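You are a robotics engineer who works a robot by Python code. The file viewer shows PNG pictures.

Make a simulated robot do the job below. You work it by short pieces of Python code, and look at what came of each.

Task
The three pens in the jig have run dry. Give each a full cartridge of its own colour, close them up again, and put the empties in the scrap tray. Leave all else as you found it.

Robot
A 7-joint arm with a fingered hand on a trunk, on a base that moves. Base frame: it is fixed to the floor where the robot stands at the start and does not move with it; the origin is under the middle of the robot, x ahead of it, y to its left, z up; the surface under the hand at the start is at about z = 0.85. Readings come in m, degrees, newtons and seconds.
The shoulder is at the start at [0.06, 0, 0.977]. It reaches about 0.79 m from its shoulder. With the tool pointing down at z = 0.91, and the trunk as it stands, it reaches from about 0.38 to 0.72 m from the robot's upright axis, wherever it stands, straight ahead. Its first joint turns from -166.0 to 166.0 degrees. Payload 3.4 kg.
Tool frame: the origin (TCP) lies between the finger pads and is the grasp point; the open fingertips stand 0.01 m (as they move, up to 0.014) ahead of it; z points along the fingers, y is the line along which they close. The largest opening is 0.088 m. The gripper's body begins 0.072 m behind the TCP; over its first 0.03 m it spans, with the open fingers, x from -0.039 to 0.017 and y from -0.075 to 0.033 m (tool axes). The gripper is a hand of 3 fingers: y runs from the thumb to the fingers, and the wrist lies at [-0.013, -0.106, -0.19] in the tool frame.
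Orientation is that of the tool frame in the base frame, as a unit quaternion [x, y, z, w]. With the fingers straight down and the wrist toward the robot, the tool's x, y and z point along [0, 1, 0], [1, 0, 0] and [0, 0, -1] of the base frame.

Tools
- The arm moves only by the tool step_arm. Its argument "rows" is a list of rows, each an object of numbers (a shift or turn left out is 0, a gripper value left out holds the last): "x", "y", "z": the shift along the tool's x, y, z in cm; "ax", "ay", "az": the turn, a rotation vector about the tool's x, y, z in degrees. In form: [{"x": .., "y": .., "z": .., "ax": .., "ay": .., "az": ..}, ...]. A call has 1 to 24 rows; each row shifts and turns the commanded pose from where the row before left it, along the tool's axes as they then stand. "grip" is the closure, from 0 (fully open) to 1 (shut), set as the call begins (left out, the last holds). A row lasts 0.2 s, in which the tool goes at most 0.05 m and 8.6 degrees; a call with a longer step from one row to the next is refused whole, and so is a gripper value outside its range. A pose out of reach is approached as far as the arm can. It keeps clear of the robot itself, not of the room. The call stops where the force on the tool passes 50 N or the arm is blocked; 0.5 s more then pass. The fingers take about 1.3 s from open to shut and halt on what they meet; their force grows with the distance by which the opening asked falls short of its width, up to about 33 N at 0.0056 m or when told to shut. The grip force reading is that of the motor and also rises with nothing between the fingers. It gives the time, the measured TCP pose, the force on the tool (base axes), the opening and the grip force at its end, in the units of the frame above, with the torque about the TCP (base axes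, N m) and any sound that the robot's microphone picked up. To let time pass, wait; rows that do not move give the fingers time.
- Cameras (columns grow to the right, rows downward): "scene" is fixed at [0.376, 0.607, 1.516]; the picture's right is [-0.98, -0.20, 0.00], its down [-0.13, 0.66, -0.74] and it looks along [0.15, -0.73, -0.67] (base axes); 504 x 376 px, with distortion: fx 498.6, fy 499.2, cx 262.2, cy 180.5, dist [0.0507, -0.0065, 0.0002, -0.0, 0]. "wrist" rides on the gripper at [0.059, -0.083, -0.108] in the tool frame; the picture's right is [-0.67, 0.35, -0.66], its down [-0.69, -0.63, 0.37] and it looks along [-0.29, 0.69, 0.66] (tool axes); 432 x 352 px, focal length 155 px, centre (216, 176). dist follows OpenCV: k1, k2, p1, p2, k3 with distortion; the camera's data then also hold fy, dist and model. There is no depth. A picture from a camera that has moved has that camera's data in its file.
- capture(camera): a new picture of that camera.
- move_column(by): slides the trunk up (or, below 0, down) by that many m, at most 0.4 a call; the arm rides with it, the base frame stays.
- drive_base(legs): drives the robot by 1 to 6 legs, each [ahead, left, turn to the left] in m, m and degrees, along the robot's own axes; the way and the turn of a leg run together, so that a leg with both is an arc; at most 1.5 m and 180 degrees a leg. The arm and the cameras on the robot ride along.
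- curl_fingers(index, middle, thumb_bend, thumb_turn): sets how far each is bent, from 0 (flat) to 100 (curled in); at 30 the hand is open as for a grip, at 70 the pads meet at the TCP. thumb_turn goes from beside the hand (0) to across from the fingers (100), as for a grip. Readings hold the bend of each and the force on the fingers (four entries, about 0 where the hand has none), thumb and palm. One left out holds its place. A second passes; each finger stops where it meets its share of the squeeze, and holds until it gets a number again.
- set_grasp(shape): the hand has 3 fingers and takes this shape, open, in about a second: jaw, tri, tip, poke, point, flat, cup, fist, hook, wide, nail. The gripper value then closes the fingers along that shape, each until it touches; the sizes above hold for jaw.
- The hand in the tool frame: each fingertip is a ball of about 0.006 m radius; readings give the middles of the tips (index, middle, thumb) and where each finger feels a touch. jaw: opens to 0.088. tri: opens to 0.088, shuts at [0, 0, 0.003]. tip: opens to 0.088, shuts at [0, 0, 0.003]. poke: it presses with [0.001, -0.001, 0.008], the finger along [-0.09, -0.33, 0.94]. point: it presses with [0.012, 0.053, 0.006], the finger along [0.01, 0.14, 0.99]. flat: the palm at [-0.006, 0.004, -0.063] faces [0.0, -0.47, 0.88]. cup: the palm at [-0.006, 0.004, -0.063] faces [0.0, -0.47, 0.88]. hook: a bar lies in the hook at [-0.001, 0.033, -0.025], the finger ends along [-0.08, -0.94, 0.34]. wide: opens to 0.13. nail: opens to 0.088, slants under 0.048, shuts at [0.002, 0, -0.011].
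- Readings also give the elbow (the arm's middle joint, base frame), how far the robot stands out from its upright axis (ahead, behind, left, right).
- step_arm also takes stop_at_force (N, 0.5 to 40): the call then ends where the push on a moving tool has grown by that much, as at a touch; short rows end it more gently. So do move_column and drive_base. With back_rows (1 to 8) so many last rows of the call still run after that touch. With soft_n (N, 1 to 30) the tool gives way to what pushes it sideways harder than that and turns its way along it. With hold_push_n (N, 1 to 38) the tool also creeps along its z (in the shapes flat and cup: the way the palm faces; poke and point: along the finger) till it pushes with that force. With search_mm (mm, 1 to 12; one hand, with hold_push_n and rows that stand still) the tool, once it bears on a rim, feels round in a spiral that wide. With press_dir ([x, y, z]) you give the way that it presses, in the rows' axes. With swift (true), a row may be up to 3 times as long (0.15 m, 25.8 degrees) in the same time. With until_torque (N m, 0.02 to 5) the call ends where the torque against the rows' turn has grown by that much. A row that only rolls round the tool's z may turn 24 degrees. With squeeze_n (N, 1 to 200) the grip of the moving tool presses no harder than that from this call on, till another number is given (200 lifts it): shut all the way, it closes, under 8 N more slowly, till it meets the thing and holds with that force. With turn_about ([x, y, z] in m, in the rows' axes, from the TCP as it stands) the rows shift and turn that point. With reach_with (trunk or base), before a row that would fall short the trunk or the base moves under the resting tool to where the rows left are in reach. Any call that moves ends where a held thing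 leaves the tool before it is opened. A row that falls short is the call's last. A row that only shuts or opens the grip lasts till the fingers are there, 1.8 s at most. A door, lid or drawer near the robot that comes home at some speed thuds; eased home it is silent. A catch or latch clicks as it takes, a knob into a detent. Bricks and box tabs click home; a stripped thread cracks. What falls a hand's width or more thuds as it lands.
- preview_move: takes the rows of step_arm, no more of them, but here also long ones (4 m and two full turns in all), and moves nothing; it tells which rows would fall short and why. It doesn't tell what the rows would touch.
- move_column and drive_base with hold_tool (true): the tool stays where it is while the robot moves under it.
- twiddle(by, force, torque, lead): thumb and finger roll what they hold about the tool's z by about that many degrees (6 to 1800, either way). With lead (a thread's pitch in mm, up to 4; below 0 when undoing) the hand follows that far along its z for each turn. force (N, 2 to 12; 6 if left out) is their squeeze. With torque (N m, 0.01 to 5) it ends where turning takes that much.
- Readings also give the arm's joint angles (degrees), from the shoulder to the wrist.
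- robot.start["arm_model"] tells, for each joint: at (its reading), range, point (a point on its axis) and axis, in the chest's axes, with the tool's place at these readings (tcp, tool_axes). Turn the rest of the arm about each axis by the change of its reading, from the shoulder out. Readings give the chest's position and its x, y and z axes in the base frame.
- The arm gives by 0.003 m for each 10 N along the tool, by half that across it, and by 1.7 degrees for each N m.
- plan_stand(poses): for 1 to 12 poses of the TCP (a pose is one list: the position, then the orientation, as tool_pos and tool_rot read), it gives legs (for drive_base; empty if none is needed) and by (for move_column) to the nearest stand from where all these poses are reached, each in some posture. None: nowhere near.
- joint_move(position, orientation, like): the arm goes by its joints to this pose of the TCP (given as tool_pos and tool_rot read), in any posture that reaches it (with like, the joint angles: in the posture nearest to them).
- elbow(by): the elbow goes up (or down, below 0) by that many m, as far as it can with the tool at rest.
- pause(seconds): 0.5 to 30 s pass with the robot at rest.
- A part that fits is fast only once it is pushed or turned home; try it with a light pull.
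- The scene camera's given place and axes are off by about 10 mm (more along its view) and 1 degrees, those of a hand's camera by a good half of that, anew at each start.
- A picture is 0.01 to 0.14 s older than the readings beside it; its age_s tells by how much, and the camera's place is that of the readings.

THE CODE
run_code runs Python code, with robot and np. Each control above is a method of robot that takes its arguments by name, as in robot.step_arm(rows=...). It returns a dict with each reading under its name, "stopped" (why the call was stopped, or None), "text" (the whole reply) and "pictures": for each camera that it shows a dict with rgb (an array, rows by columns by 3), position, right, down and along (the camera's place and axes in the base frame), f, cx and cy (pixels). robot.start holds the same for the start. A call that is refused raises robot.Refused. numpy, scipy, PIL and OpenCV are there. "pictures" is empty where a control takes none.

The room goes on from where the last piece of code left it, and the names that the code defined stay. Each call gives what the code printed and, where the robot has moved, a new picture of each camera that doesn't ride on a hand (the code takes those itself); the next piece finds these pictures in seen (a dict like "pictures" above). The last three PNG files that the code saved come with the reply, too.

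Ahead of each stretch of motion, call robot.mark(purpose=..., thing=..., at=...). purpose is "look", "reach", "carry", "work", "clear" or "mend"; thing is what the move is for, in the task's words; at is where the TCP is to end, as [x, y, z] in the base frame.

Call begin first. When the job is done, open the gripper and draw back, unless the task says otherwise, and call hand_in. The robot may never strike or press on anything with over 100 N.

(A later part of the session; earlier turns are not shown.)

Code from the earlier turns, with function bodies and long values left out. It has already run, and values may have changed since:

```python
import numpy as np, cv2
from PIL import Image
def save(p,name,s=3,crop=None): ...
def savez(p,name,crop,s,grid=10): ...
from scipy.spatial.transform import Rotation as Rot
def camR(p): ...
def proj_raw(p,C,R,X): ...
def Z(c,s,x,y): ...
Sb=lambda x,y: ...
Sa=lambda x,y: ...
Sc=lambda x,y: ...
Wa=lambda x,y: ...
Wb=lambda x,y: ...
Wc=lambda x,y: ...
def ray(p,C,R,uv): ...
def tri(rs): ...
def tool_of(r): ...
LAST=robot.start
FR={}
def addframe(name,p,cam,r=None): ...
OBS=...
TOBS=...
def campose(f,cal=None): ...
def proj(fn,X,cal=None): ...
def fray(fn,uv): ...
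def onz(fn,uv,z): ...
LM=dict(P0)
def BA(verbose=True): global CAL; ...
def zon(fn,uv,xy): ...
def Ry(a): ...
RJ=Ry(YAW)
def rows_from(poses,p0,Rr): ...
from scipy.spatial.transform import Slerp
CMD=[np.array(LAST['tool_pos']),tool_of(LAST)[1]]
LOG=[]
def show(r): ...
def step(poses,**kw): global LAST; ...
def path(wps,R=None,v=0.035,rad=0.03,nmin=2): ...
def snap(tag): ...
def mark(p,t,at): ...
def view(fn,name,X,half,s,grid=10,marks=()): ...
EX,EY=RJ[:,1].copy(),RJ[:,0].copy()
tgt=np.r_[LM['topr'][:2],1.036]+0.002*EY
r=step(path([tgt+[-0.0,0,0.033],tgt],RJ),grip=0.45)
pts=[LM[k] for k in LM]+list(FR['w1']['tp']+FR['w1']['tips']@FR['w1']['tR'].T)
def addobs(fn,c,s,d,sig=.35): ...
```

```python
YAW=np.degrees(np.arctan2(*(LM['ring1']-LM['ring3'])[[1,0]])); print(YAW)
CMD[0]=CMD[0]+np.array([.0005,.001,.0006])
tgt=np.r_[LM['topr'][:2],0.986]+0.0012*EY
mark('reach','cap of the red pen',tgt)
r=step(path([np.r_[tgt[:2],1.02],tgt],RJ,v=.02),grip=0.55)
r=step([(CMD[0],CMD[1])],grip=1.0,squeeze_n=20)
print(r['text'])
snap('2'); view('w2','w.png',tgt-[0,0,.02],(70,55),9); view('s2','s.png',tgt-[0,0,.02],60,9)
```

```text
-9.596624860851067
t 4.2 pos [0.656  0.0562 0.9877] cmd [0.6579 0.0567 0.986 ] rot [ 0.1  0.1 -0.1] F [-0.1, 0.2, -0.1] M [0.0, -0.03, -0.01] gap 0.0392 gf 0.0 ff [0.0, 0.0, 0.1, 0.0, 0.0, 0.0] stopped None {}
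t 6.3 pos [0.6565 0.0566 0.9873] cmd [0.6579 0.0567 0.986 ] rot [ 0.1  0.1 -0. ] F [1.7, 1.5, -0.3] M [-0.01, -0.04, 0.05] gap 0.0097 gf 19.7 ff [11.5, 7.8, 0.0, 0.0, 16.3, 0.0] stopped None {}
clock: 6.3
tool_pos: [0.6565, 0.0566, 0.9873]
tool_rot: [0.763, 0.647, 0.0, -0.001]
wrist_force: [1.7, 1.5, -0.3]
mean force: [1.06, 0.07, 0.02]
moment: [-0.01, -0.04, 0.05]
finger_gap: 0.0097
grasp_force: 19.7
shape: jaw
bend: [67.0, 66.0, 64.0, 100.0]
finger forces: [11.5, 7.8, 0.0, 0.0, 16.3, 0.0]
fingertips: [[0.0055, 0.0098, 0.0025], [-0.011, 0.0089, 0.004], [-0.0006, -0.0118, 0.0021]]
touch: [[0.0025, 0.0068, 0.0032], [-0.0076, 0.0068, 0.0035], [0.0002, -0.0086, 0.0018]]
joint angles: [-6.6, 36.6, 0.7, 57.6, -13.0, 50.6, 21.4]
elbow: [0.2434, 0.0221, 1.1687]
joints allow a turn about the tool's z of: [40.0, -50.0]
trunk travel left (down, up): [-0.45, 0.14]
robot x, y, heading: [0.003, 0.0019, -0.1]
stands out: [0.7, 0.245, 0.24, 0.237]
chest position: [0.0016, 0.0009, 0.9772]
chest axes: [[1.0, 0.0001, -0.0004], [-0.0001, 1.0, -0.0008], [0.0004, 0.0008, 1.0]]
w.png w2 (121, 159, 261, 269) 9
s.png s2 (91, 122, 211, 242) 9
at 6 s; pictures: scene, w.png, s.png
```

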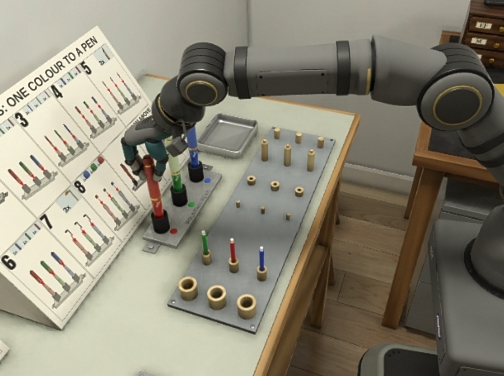

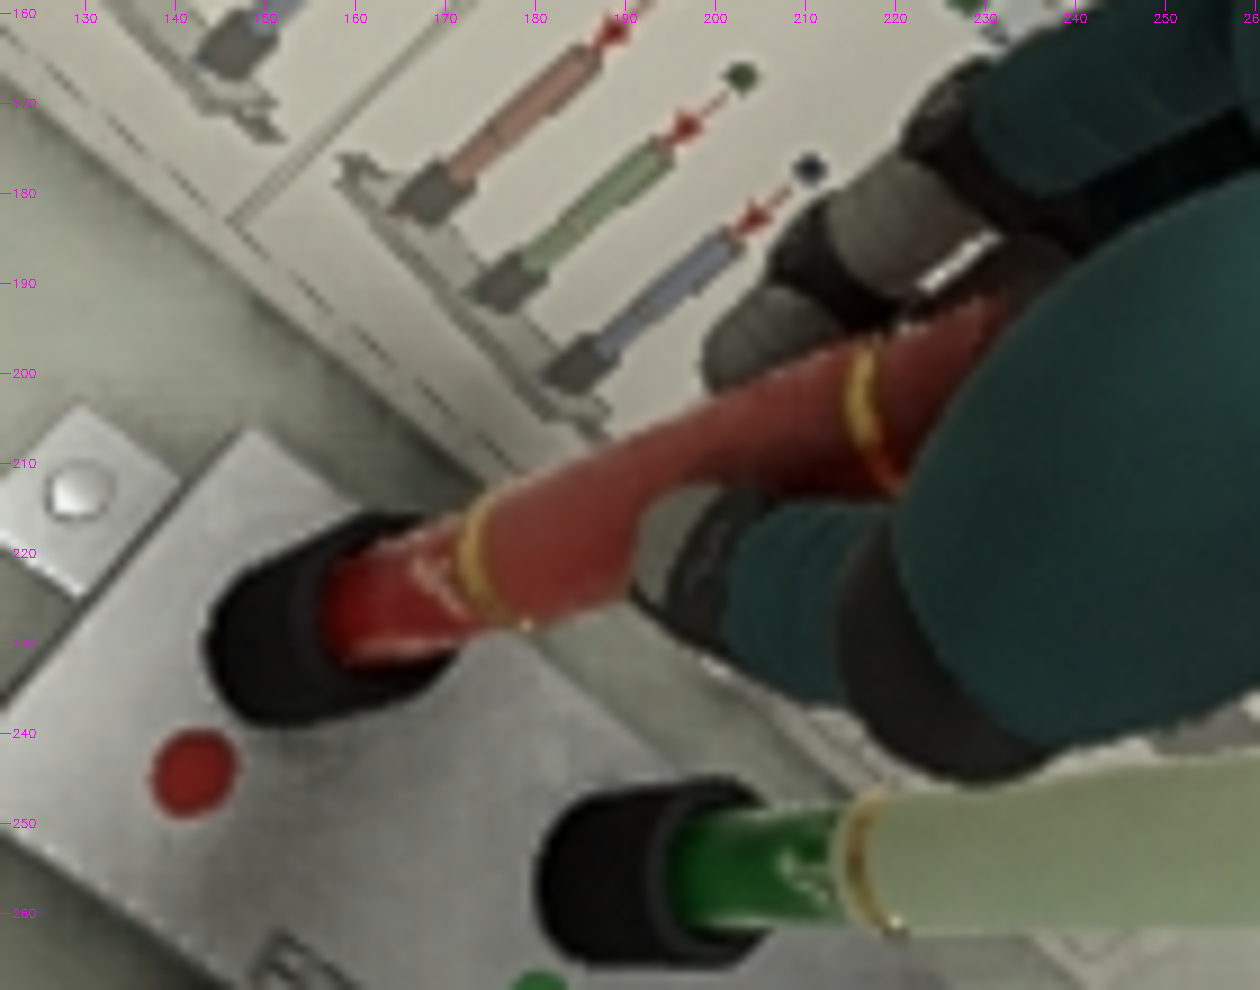

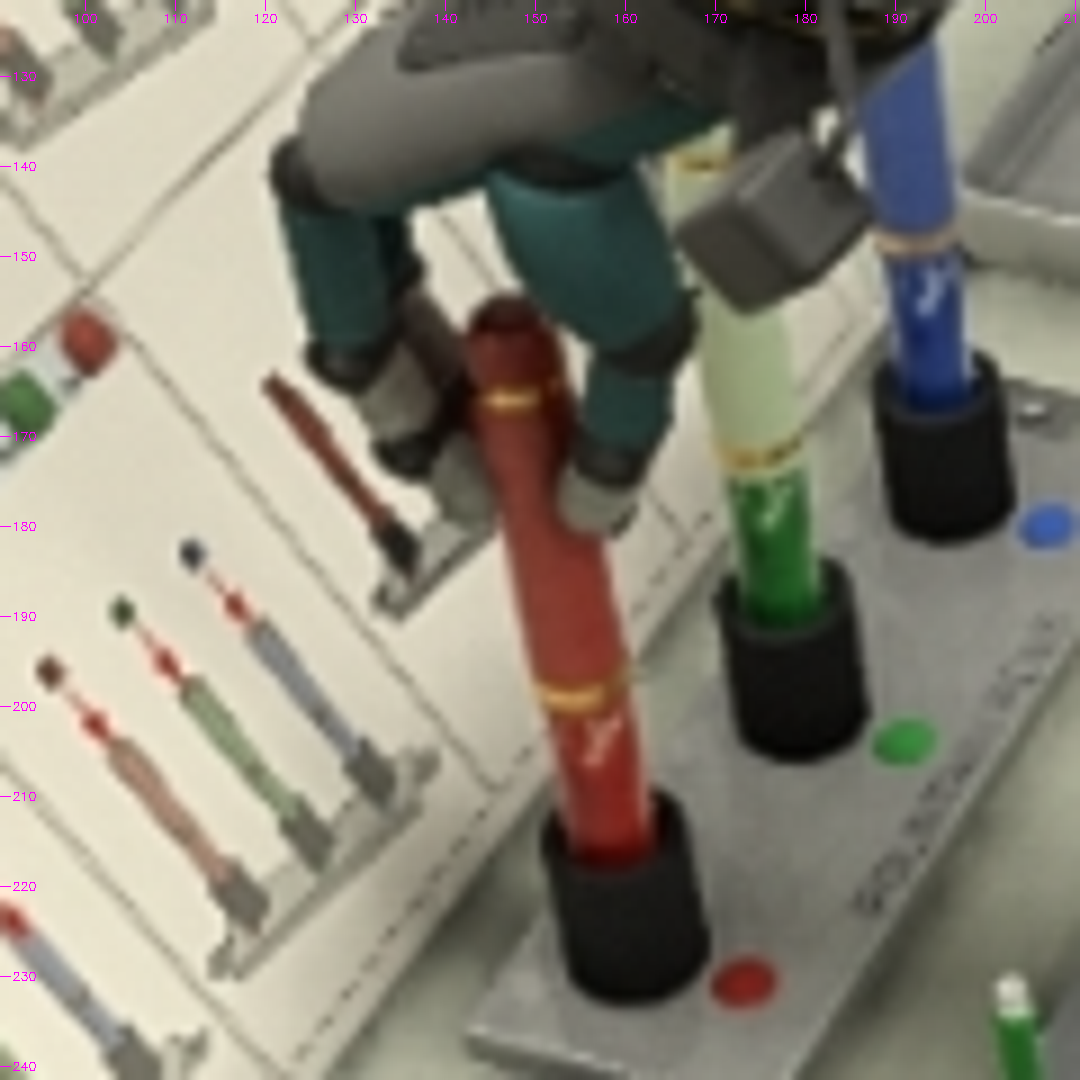

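```python
def sync():
    CMD[0]=np.array(LAST['tool_pos'])
def line(d,n,R=None):
    return [(CMD[0]+np.array(d,float)*(i+1)/n,CMD[1] if R is None else R) for i in range(n)]
def centre(r):
    t=np.array(r['touch'],float)[:,:2]
    A=2*(t[1:]-t[0]); b=(t[1:]**2).sum(1)-(t[0]**2).sum(); c=np.linalg.solve(A,b); return c,np.linalg.norm(t[0]-c)
print(centre(LAST)); sync()
mark('work','cap of the red pen',CMD[0]+[0,0,.015])
r=step(line([0,0,.015],5),stop_at_force=16)
print(r['text'])
snap('3'); view('w3','w.png',tgt-[0,0,.02],(70,55),9); view('s3','s.png',tgt-[0,0,.02],60,9)
```

```text
(array([-0.0026, -0.0003]), np.float64(0.008727071010733145))
t 7.7 pos [0.6577 0.0551 1.0012] cmd [0.6565 0.0566 1.0023] rot [ 0.   0.  -0.1] F [0.8, 0.1, 0.2] M [-0.06, -0.05, -0.02] gap 0.0096 gf 14.0 ff [8.1, 7.4, 0.1, 0.0, 13.0, 0.0] stopped None {'heard': 'pop'}
clock: 7.7
tool_pos: [0.6577, 0.0551, 1.0012]
tool_rot: [0.763, 0.646, 0.0, 0.0]
wrist_force: [0.8, 0.1, 0.2]
moment: [-0.06, -0.05, -0.02]
finger_gap: 0.0096
grasp_force: 14.0
shape: jaw
bend: [67.0, 67.0, 62.0, 100.0]
finger forces: [8.1, 7.4, 0.1, 0.0, 13.0, 0.0]
fingertips: [[0.0056, 0.0088, 0.003], [-0.0097, 0.009, 0.0037], [0.0002, -0.0138, 0.0024]]
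touch: [[0.0029, 0.0074, 0.0032], [-0.0081, 0.006, 0.0048], [-0.0007, -0.0102, 0.0021]]
joint angles: [-6.4, 37.0, 0.8, 54.4, -12.7, 53.4, 20.7]
elbow: [0.2424, 0.0204, 1.1649]
joints allow a turn about the tool's z of: [40.0, -50.0]
trunk travel left (down, up): [-0.45, 0.14]
robot x, y, heading: [0.003, 0.0019, -0.1]
stands out: [0.7, 0.245, 0.239, 0.236]
chest position: [0.0013, 0.0007, 0.9772]
chest axes: [[1.0, 0.0, -0.0001], [0.0, 1.0, -0.0006], [0.0001, 0.0006, 1.0]]
heard: pop
w.png w3 (114, 162, 254, 272) 9
s.png s3 (91, 122, 211, 242) 9
at 8 s; pictures: scene, w.png, s.png
```

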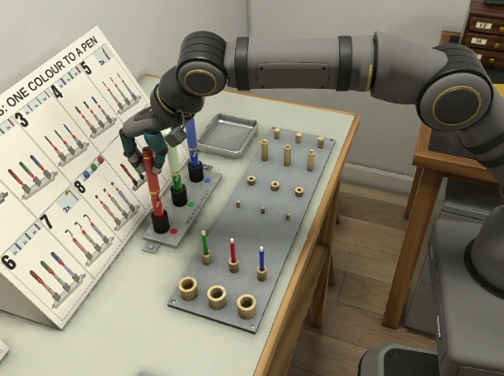

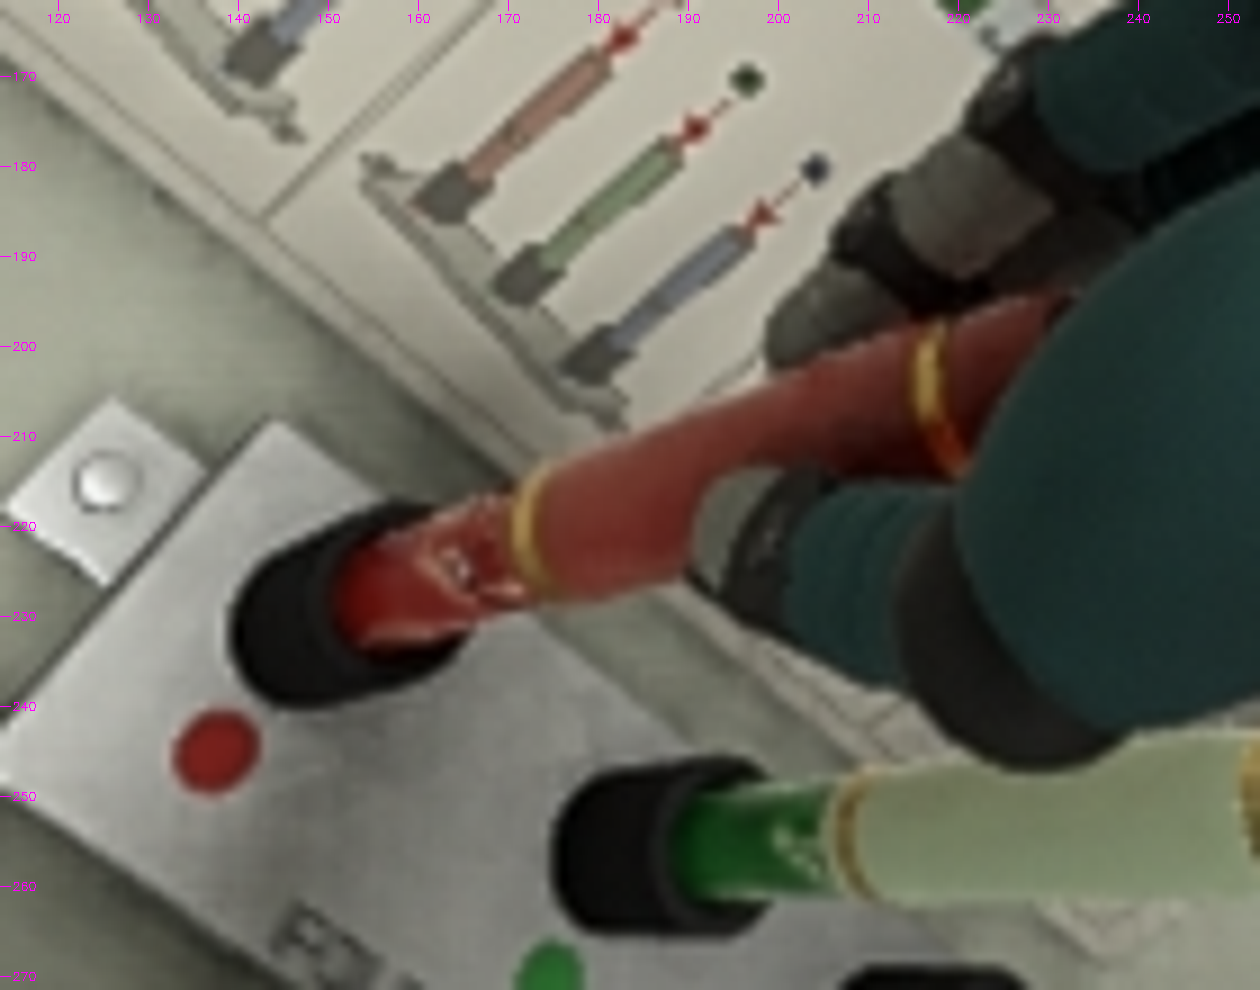

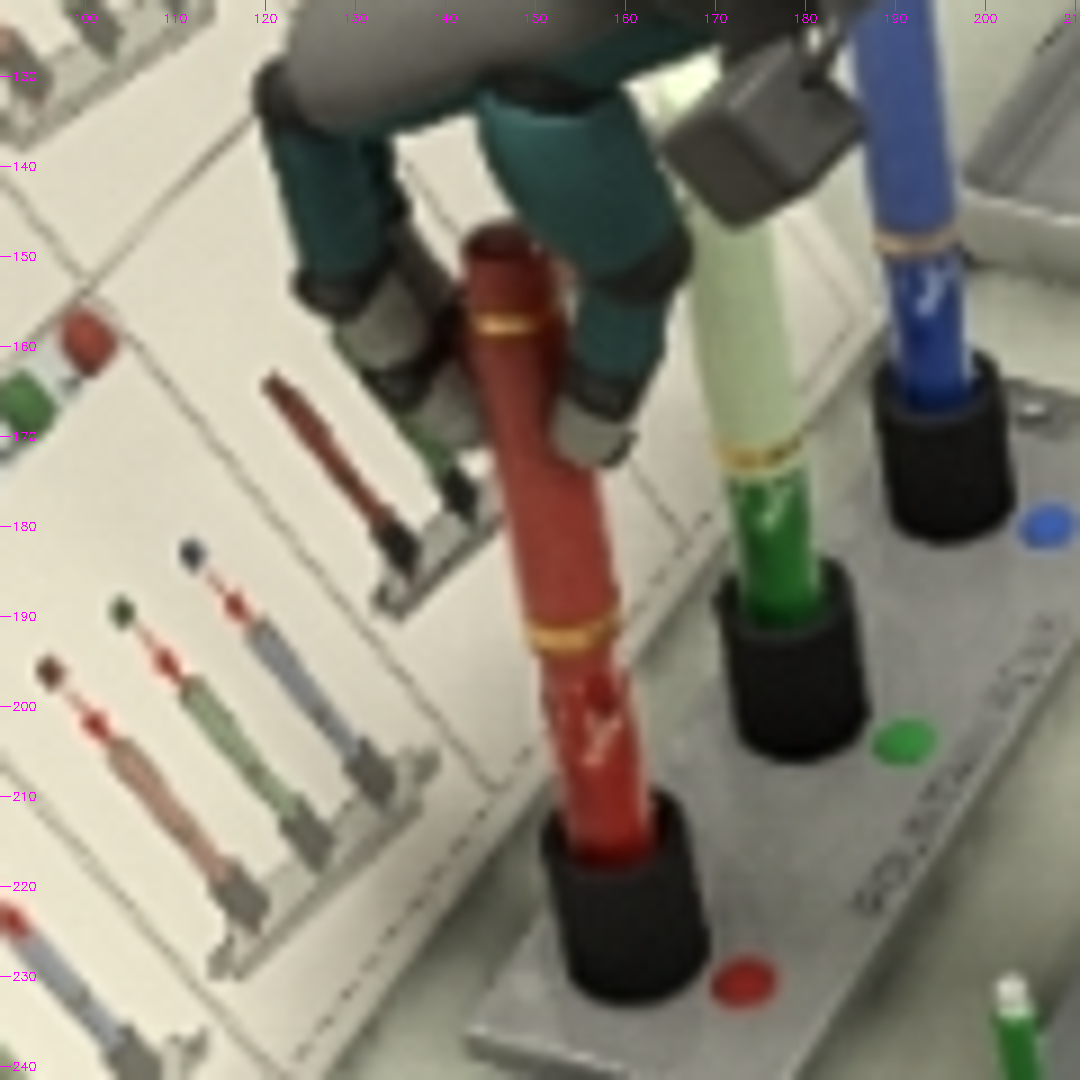

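```python
print(centre(LAST))
tgt=np.r_[CMD[0][:2],1.076]
mark('carry','cap of the red pen',tgt)
r=step(path([tgt],v=.018))
print(centre(r),r['touch'])
snap('4'); view('w4','w.png',[.657,.055,.98],(70,55),9); view('s4','s.png',[.657,.055,.99],(50,75),8)
```

```text
(array([-0.0016, -0.0008]), np.float64(0.009407666033728891))
t 9.5 pos [0.6584 0.0564 1.0751] cmd [0.6565 0.0566 1.076 ] rot [ 0.1  0.1 -0.1] F [0.0, 0.6, -0.4] M [0.02, -0.01, -0.05] gap 0.009 gf 13.7 ff [7.7, 7.8, 0.0, 0.0, 13.1, 0.1] stopped None {}
(array([-0.0027, -0.0017]), np.float64(0.009323701832110039)) [[0.003, 0.0057, 0.0028], [-0.0081, 0.0059, 0.0045], [-0.0007, -0.0108, 0.0014]]
w.png w4 (91, 171, 231, 281) 9
s.png s4 (100, 95, 200, 245) 8
at 9 s; pictures: scene, w.png, s.png
```

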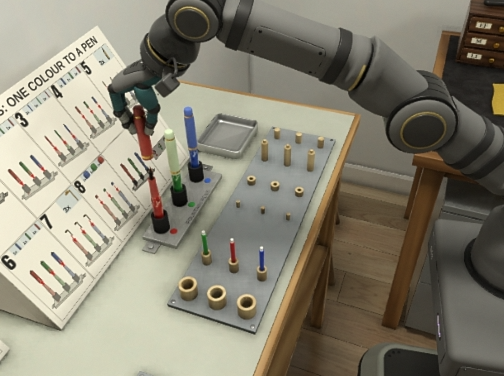

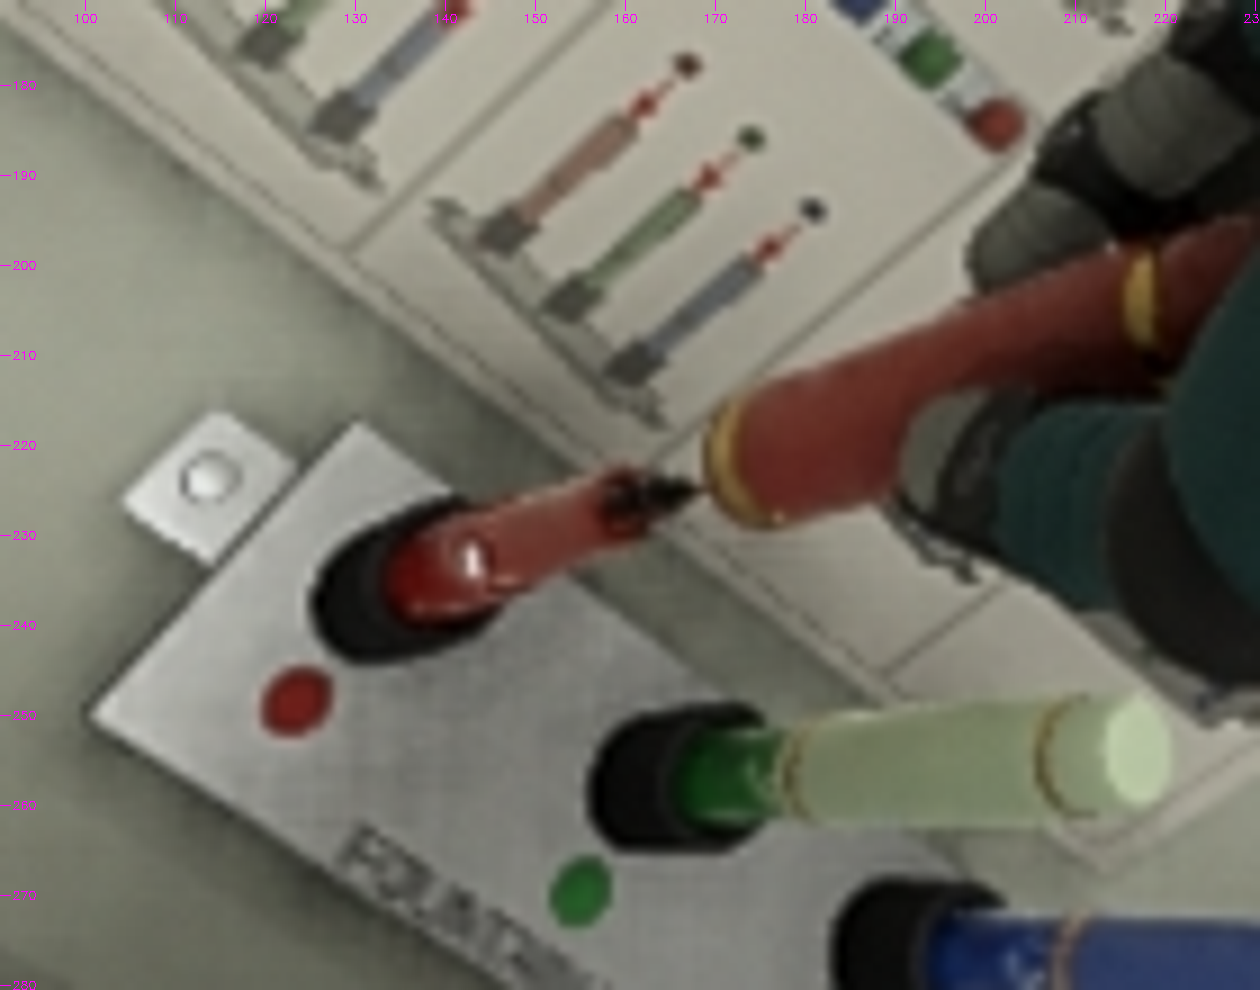

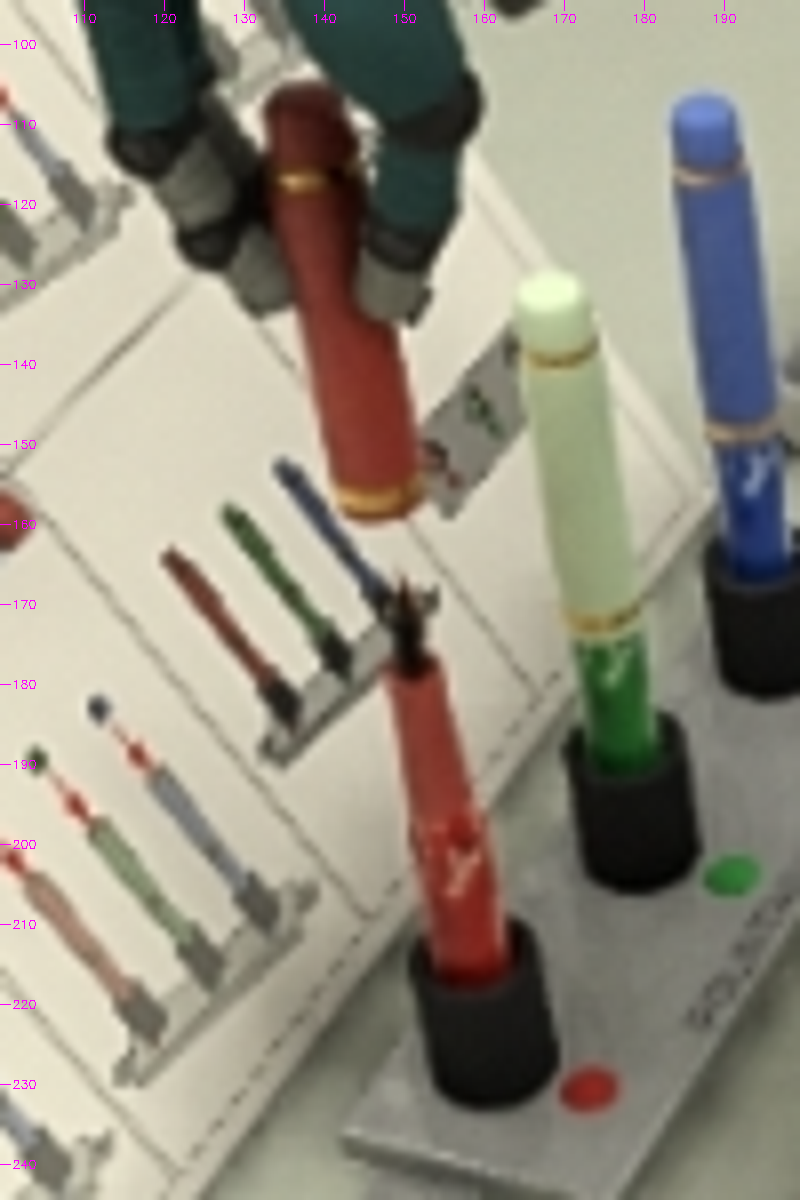

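```python
def blob(fn,uv,rad,chan):
    a=FR[fn]['p']['rgb'].astype(float); u0,v0=uv
    for it in range(3):
        vv,uu=np.mgrid[0:a.shape[0],0:a.shape[1]]; m=(uu-u0)**2+(vv-v0)**2<rad**2
        o=[i for i in range(3) if i!=chan]; sc=a[...,chan]-(a[...,o[0]]+a[...,o[1]])/2
        hi=np.percentile(sc[m],90); lo=np.percentile(sc[m],15); w=np.clip((sc-lo)/(hi-lo)-.2,0,.6)*m
        u0,v0=(w*uu).sum()/w.sum(),(w*vv).sum()/w.sum()
    return np.array([u0,v0])
for fn in('w0','w1','w2','w3','w4','s0','s4'):
    for n,ch in(('dotr',0),('dotg',1),('dotb',2)):
        uv=proj(fn,LM[n])[0]; rad=7 if fn not in('w0','s0','s4') else 4.5
        b=blob(fn,uv,rad,ch); print(fn,n,np.round(b,2),np.round(b-uv,2))
        OBS[:]=[o for o in OBS if not(o[0]==fn and o[1]==n)]
        if fn!='s4': OBS.append((fn,n,tuple(b),.3))
addobs('w2',(121,159),9,{'jscrew':(79,491)}); addobs('w3',(114,162),9,{'jscrew':(107,483)}); addobs('w4',(91,171),9,{'jscrew':(211,478),'topg':(1138,749)})
BA(False)
for k in('topr','topg','topb','ring1','kp1','sp1','cr'): print(k,LM[k])
z=LM['ring3'][2]
for pts in ([Wa(283,378),Wa(440,376),Wa(362,324),Wa(358,426)],[Wa(244,376),Wa(474,378),Wa(362,298),Wa(356,453)]):
    print([round(np.linalg.norm(onz('w0',p,z)-LM['ring3'])*2000,1) for p in pts])
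print('kp',[round(np.linalg.norm(onz('w0',p,LM['kp3'][2])-LM['kp3'])*2000,1) for p in [Wb(829,1186),Wb(829,1272),Wb(807,1229),Wb(851,1229)]])
print('sp',[round(np.linalg.norm(onz('w1',Z((0,248),8,*p),LM['sp1'][2])-LM['sp1'])*2000,1) for p in [(1209,735),(1209,797),(1187,766),(1231,766)]])
print('cart holder in',[np.round(onz('w1',Z((0,248),8,*p),.877)*1000,1) for p in [(376,423),(476,357),(405,358),(455,422)]])
xy=LM['topr'][:2]
for n,p in dict(nib=(403,570),sectopL=(388,668),sectopR=(440,660),secbotL=(408,830),secbotR=(478,815),barL=(410,850),barR=(490,835),capbL=(337,503),capbR=(424,495)).items(): print(n,np.round(zon('s4',Z((100,95),8,*p),xy),4))
view('w4','w.png',[.657,.055,.96],(35,22),18); view('s4','s.png',[.657,.055,.955],(22,35),16)
```

```text
w0 dotr [180.01 173.84] [0.11 0.06]
w0 dotg [196.89 194.62] [0.07 0.03]
w0 dotb [213.01 214.37] [0.18 0.08]
w1 dotr [133.45 245.88] [0.08 0.15]
w1 dotg [166.92 269.09] [0.02 0.18]
w1 dotb [195.78 288.97] [-0.01  0.09]
w2 dotr [141.95 244.57] [ 1.78 -0.32]
w2 dotg [179.96 271.6 ] [ 1.41 -0.54]
w2 dotb [211.99 294.3 ] [ 1.11 -0.81]
w3 dotr [137.49 245.12] [ 0.82 -0.97]
w3 dotg [174.53 271.06] [ 0.63 -1.1 ]
w3 dotb [205.73 292.97] [ 0.26 -1.29]
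w4 dotr [123.44 248.59] [0.44 0.25]
w4 dotg [155.07 269.9 ] [0.22 0.17]
w4 dotb [182.64 288.3 ] [ 0.02 -0.08]
s0 dotr [173.33 230.74] [0.05 0.15]
s0 dotg [191.17 204.01] [0.1  0.13]
s0 dotb [207.06 179.95] [0.03 0.07]
s4 dotr [173.32 230.76] [0.04 0.16]
s4 dotg [191.24 203.96] [0.17 0.09]
s4 dotb [207.08 179.94] [0.06 0.06]
cal [ 0.0064  0.0054  0.0171  0.0041  0.0115  0.0057  0.0091  0.01   -0.0023  0.0054 -0.002   0.0036] cost 46.61612667839675 230
big: [('w2', 'dotr', array([-0.8, -0.1])), ('w3', 'dotb', array([0.2, 0.7])), ('w2', 'jscrew', array([-0.8, -0. ])), ('w0', 0, array([-0.6,  0.8])), ('w0', 2, array([ 0.7, -1.3])), ('w1', 1, array([ 1. , -0.2])), ('s1', 0, array([0.2, 1. ]))]
topr [0.6573 0.0561 1.0205]
topg [ 0.646  -0.0128  1.0207]
topb [ 0.6344 -0.0817  1.0206]
ring1 [0.5723 0.1776 0.8817]
kp1 [ 0.5023 -0.2421  0.8793]
sp1 [ 0.5391 -0.0218  0.8718]
cr [0.5144 0.1201 0.9304]
[np.float64(18.3), np.float64(20.4), np.float64(19.1), np.float64(18.4)]
[np.float64(27.2), np.float64(29.4), np.float64(28.8), np.float64(28.0)]
kp [np.float64(13.1), np.float64(13.7), np.float64(14.7), np.float64(13.6)]
sp [np.float64(7.8), np.float64(7.9), np.float64(8.0), np.float64(7.8)]
cart holder in [array([557.2, 113.7, 877. ]), array([565.4, 108.6, 877. ]), array([563.7, 115.7, 877. ]), array([558.9, 106. , 877. ])]
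nib [ 1.0023 -0.0013]
sectopL [0.9787 0.0054]
sectopR [ 0.9781 -0.0048]
secbotL [0.935  0.0083]
secbotR [ 0.9351 -0.006 ]
barL [0.9295 0.0088]
barR [ 0.929  -0.0076]
capbL [1.0216 0.0082]
capbR [ 1.0196 -0.008 ]
w.png w4 (119, 206, 189, 250) 18
s.png s4 (132, 152, 176, 222) 16
at 9 s; pictures: w.png, s.png
```

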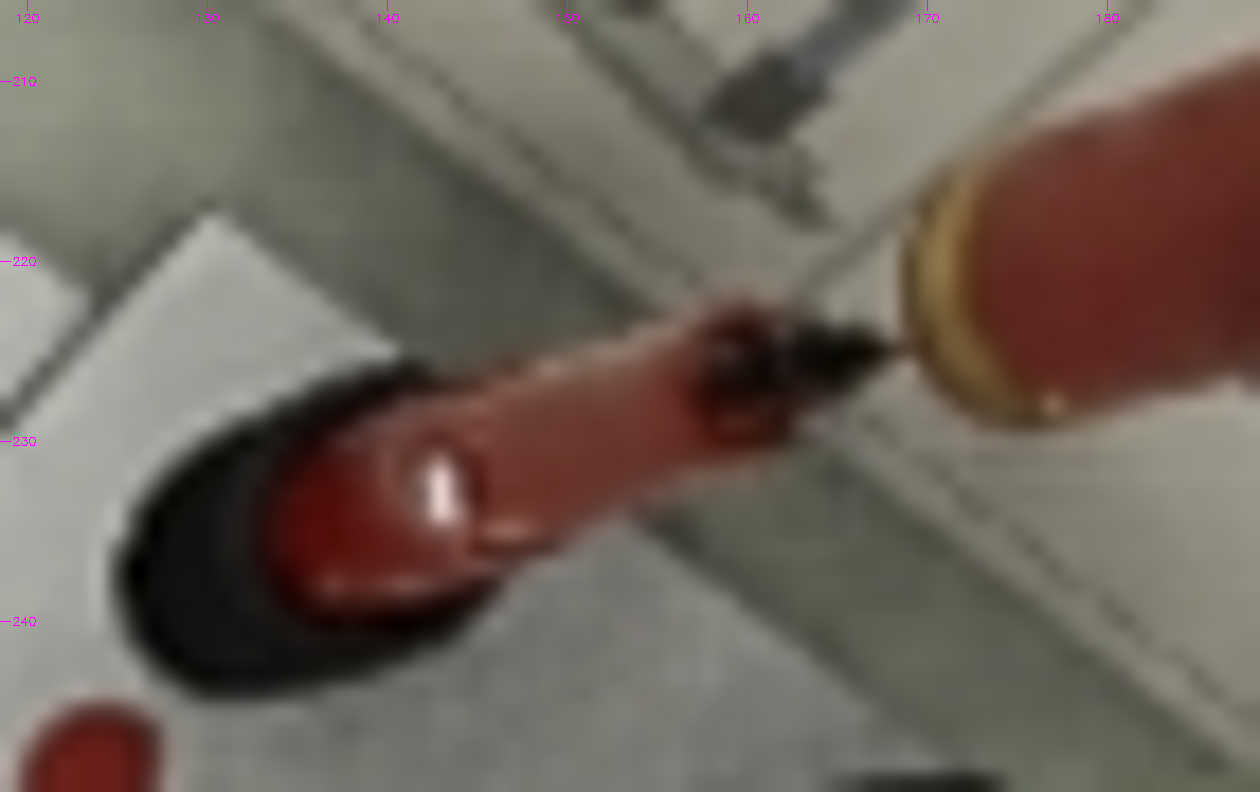

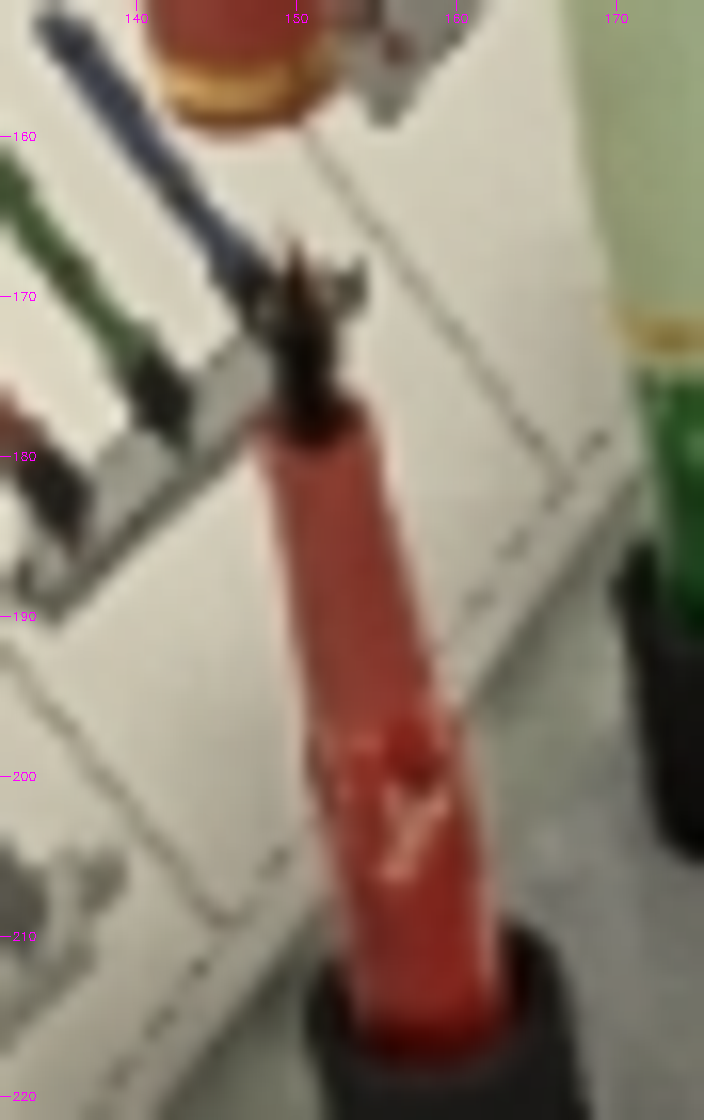

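```python
CMD[0]=np.array([0.6576,0.0563,1.0750])
def T(c): return c[0]*EY+c[1]*EX      # tool-frame xy offset -> base
capoff=np.array([-0.0024,-0.0015])
tgt=np.r_[LM['ring1'][:2],0.946]-T(capoff)
mark('carry','cap of the red pen',tgt-[0,0,.033])
r=step(path([np.r_[tgt[:2],1.07],tgt],v=.035,rad=.09))
print(centre(r),r['touch'])
snap('5'); pts=[LM[k] for k in LM]
view('w5','w.png',LM['ring1'],(50,40),13,marks=pts); view('s5','s.png',LM['ring1']+[0,0,.02],(45,45),12,marks=pts); save(FR['w5']['p'],'w2.png',3)
```

```text
t 11.9 pos [0.5764 0.1775 0.946 ] cmd [0.5742 0.1797 0.946 ] rot [ 0.1  0.1 -0.1] F [-0.1, -0.4, -1.0] M [0.0, 0.01, 0.0] gap 0.009 gf 14.0 ff [7.7, 7.9, 0.0, 0.1, 12.8, 0.1] stopped None {}
(array([-0.003 , -0.0012]), np.float64(0.009120807682466025)) [[0.003, 0.0057, 0.0032], [-0.0085, 0.0061, 0.0044], [-0.0007, -0.01, 0.0024]]
w.png w5 (121, 184, 221, 264) 13
s.png s5 (140, 230, 230, 320) 12
at 12 s; pictures: scene, w.png, s.png, w2.png
```

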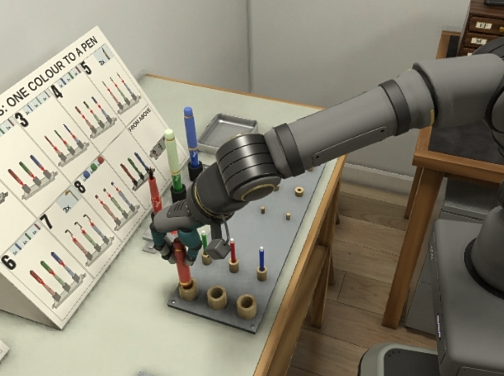

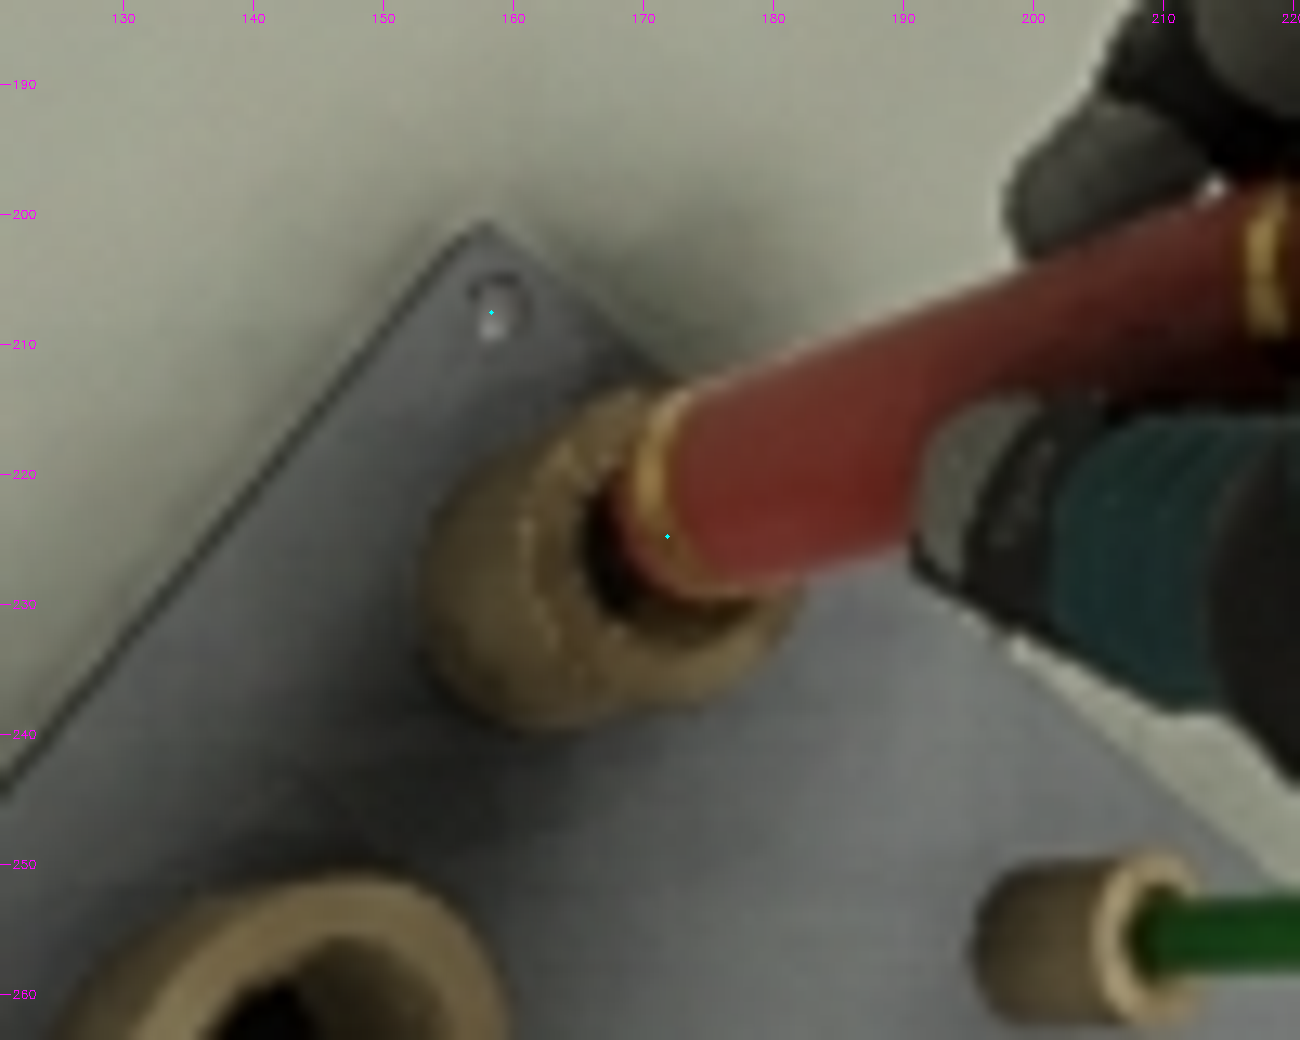

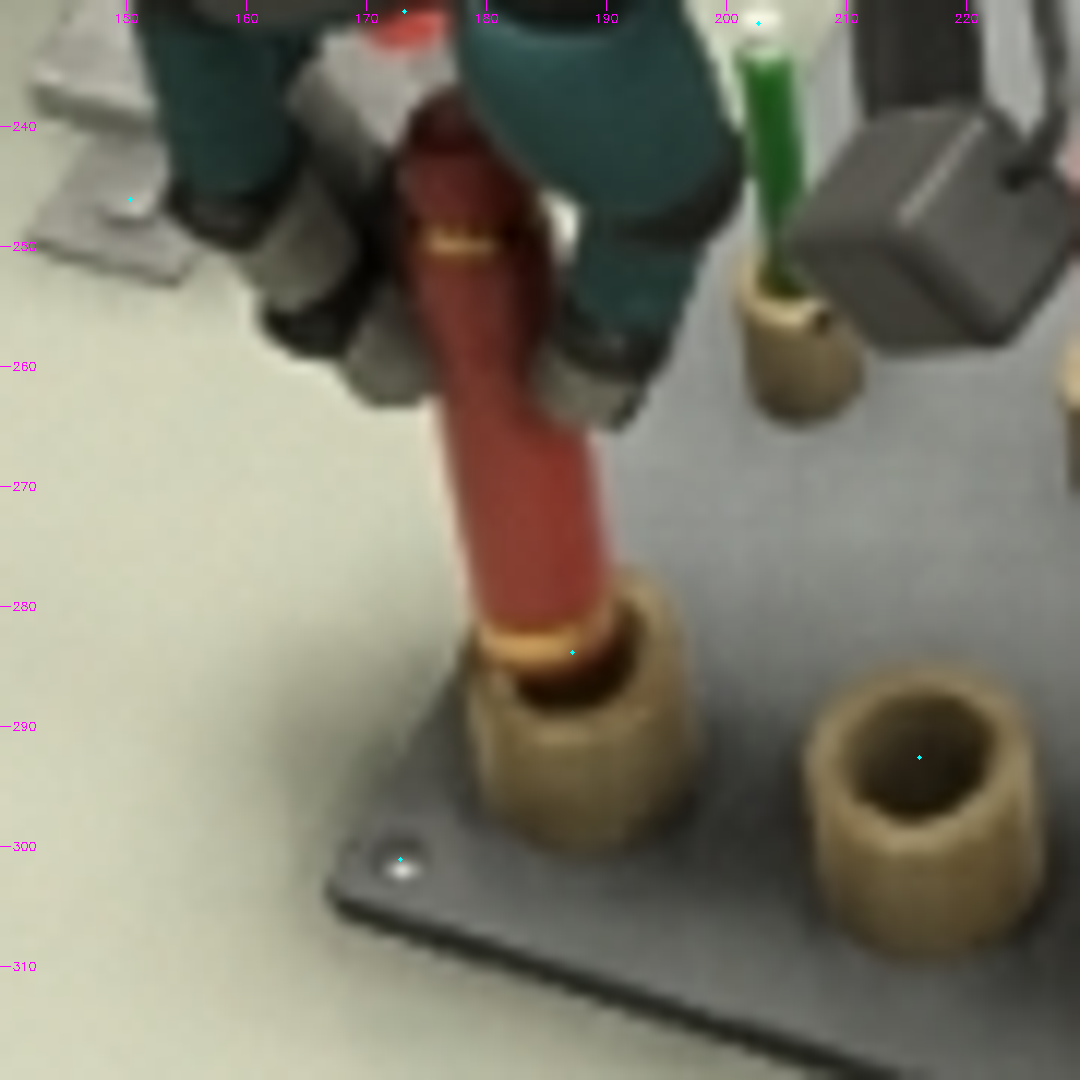

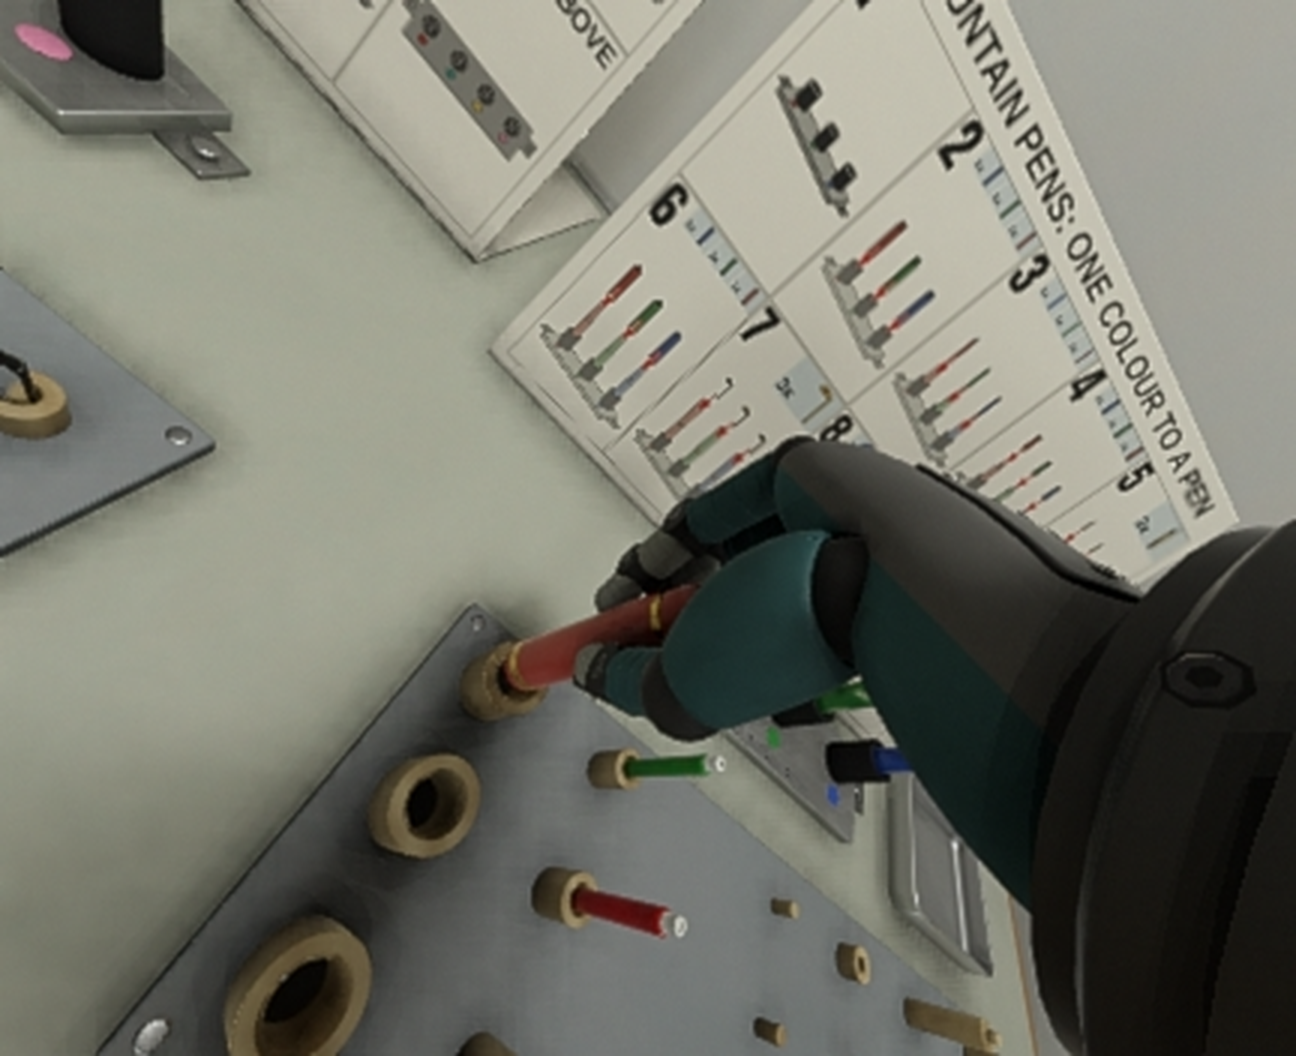

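```python
savez(FR['w5']['p'],'a.png',(35,240,170,352),10); savez(FR['w5']['p'],'b.png',(170,235,300,352),10)
```

```text
at 12 s; pictures: a.png, b.png
```

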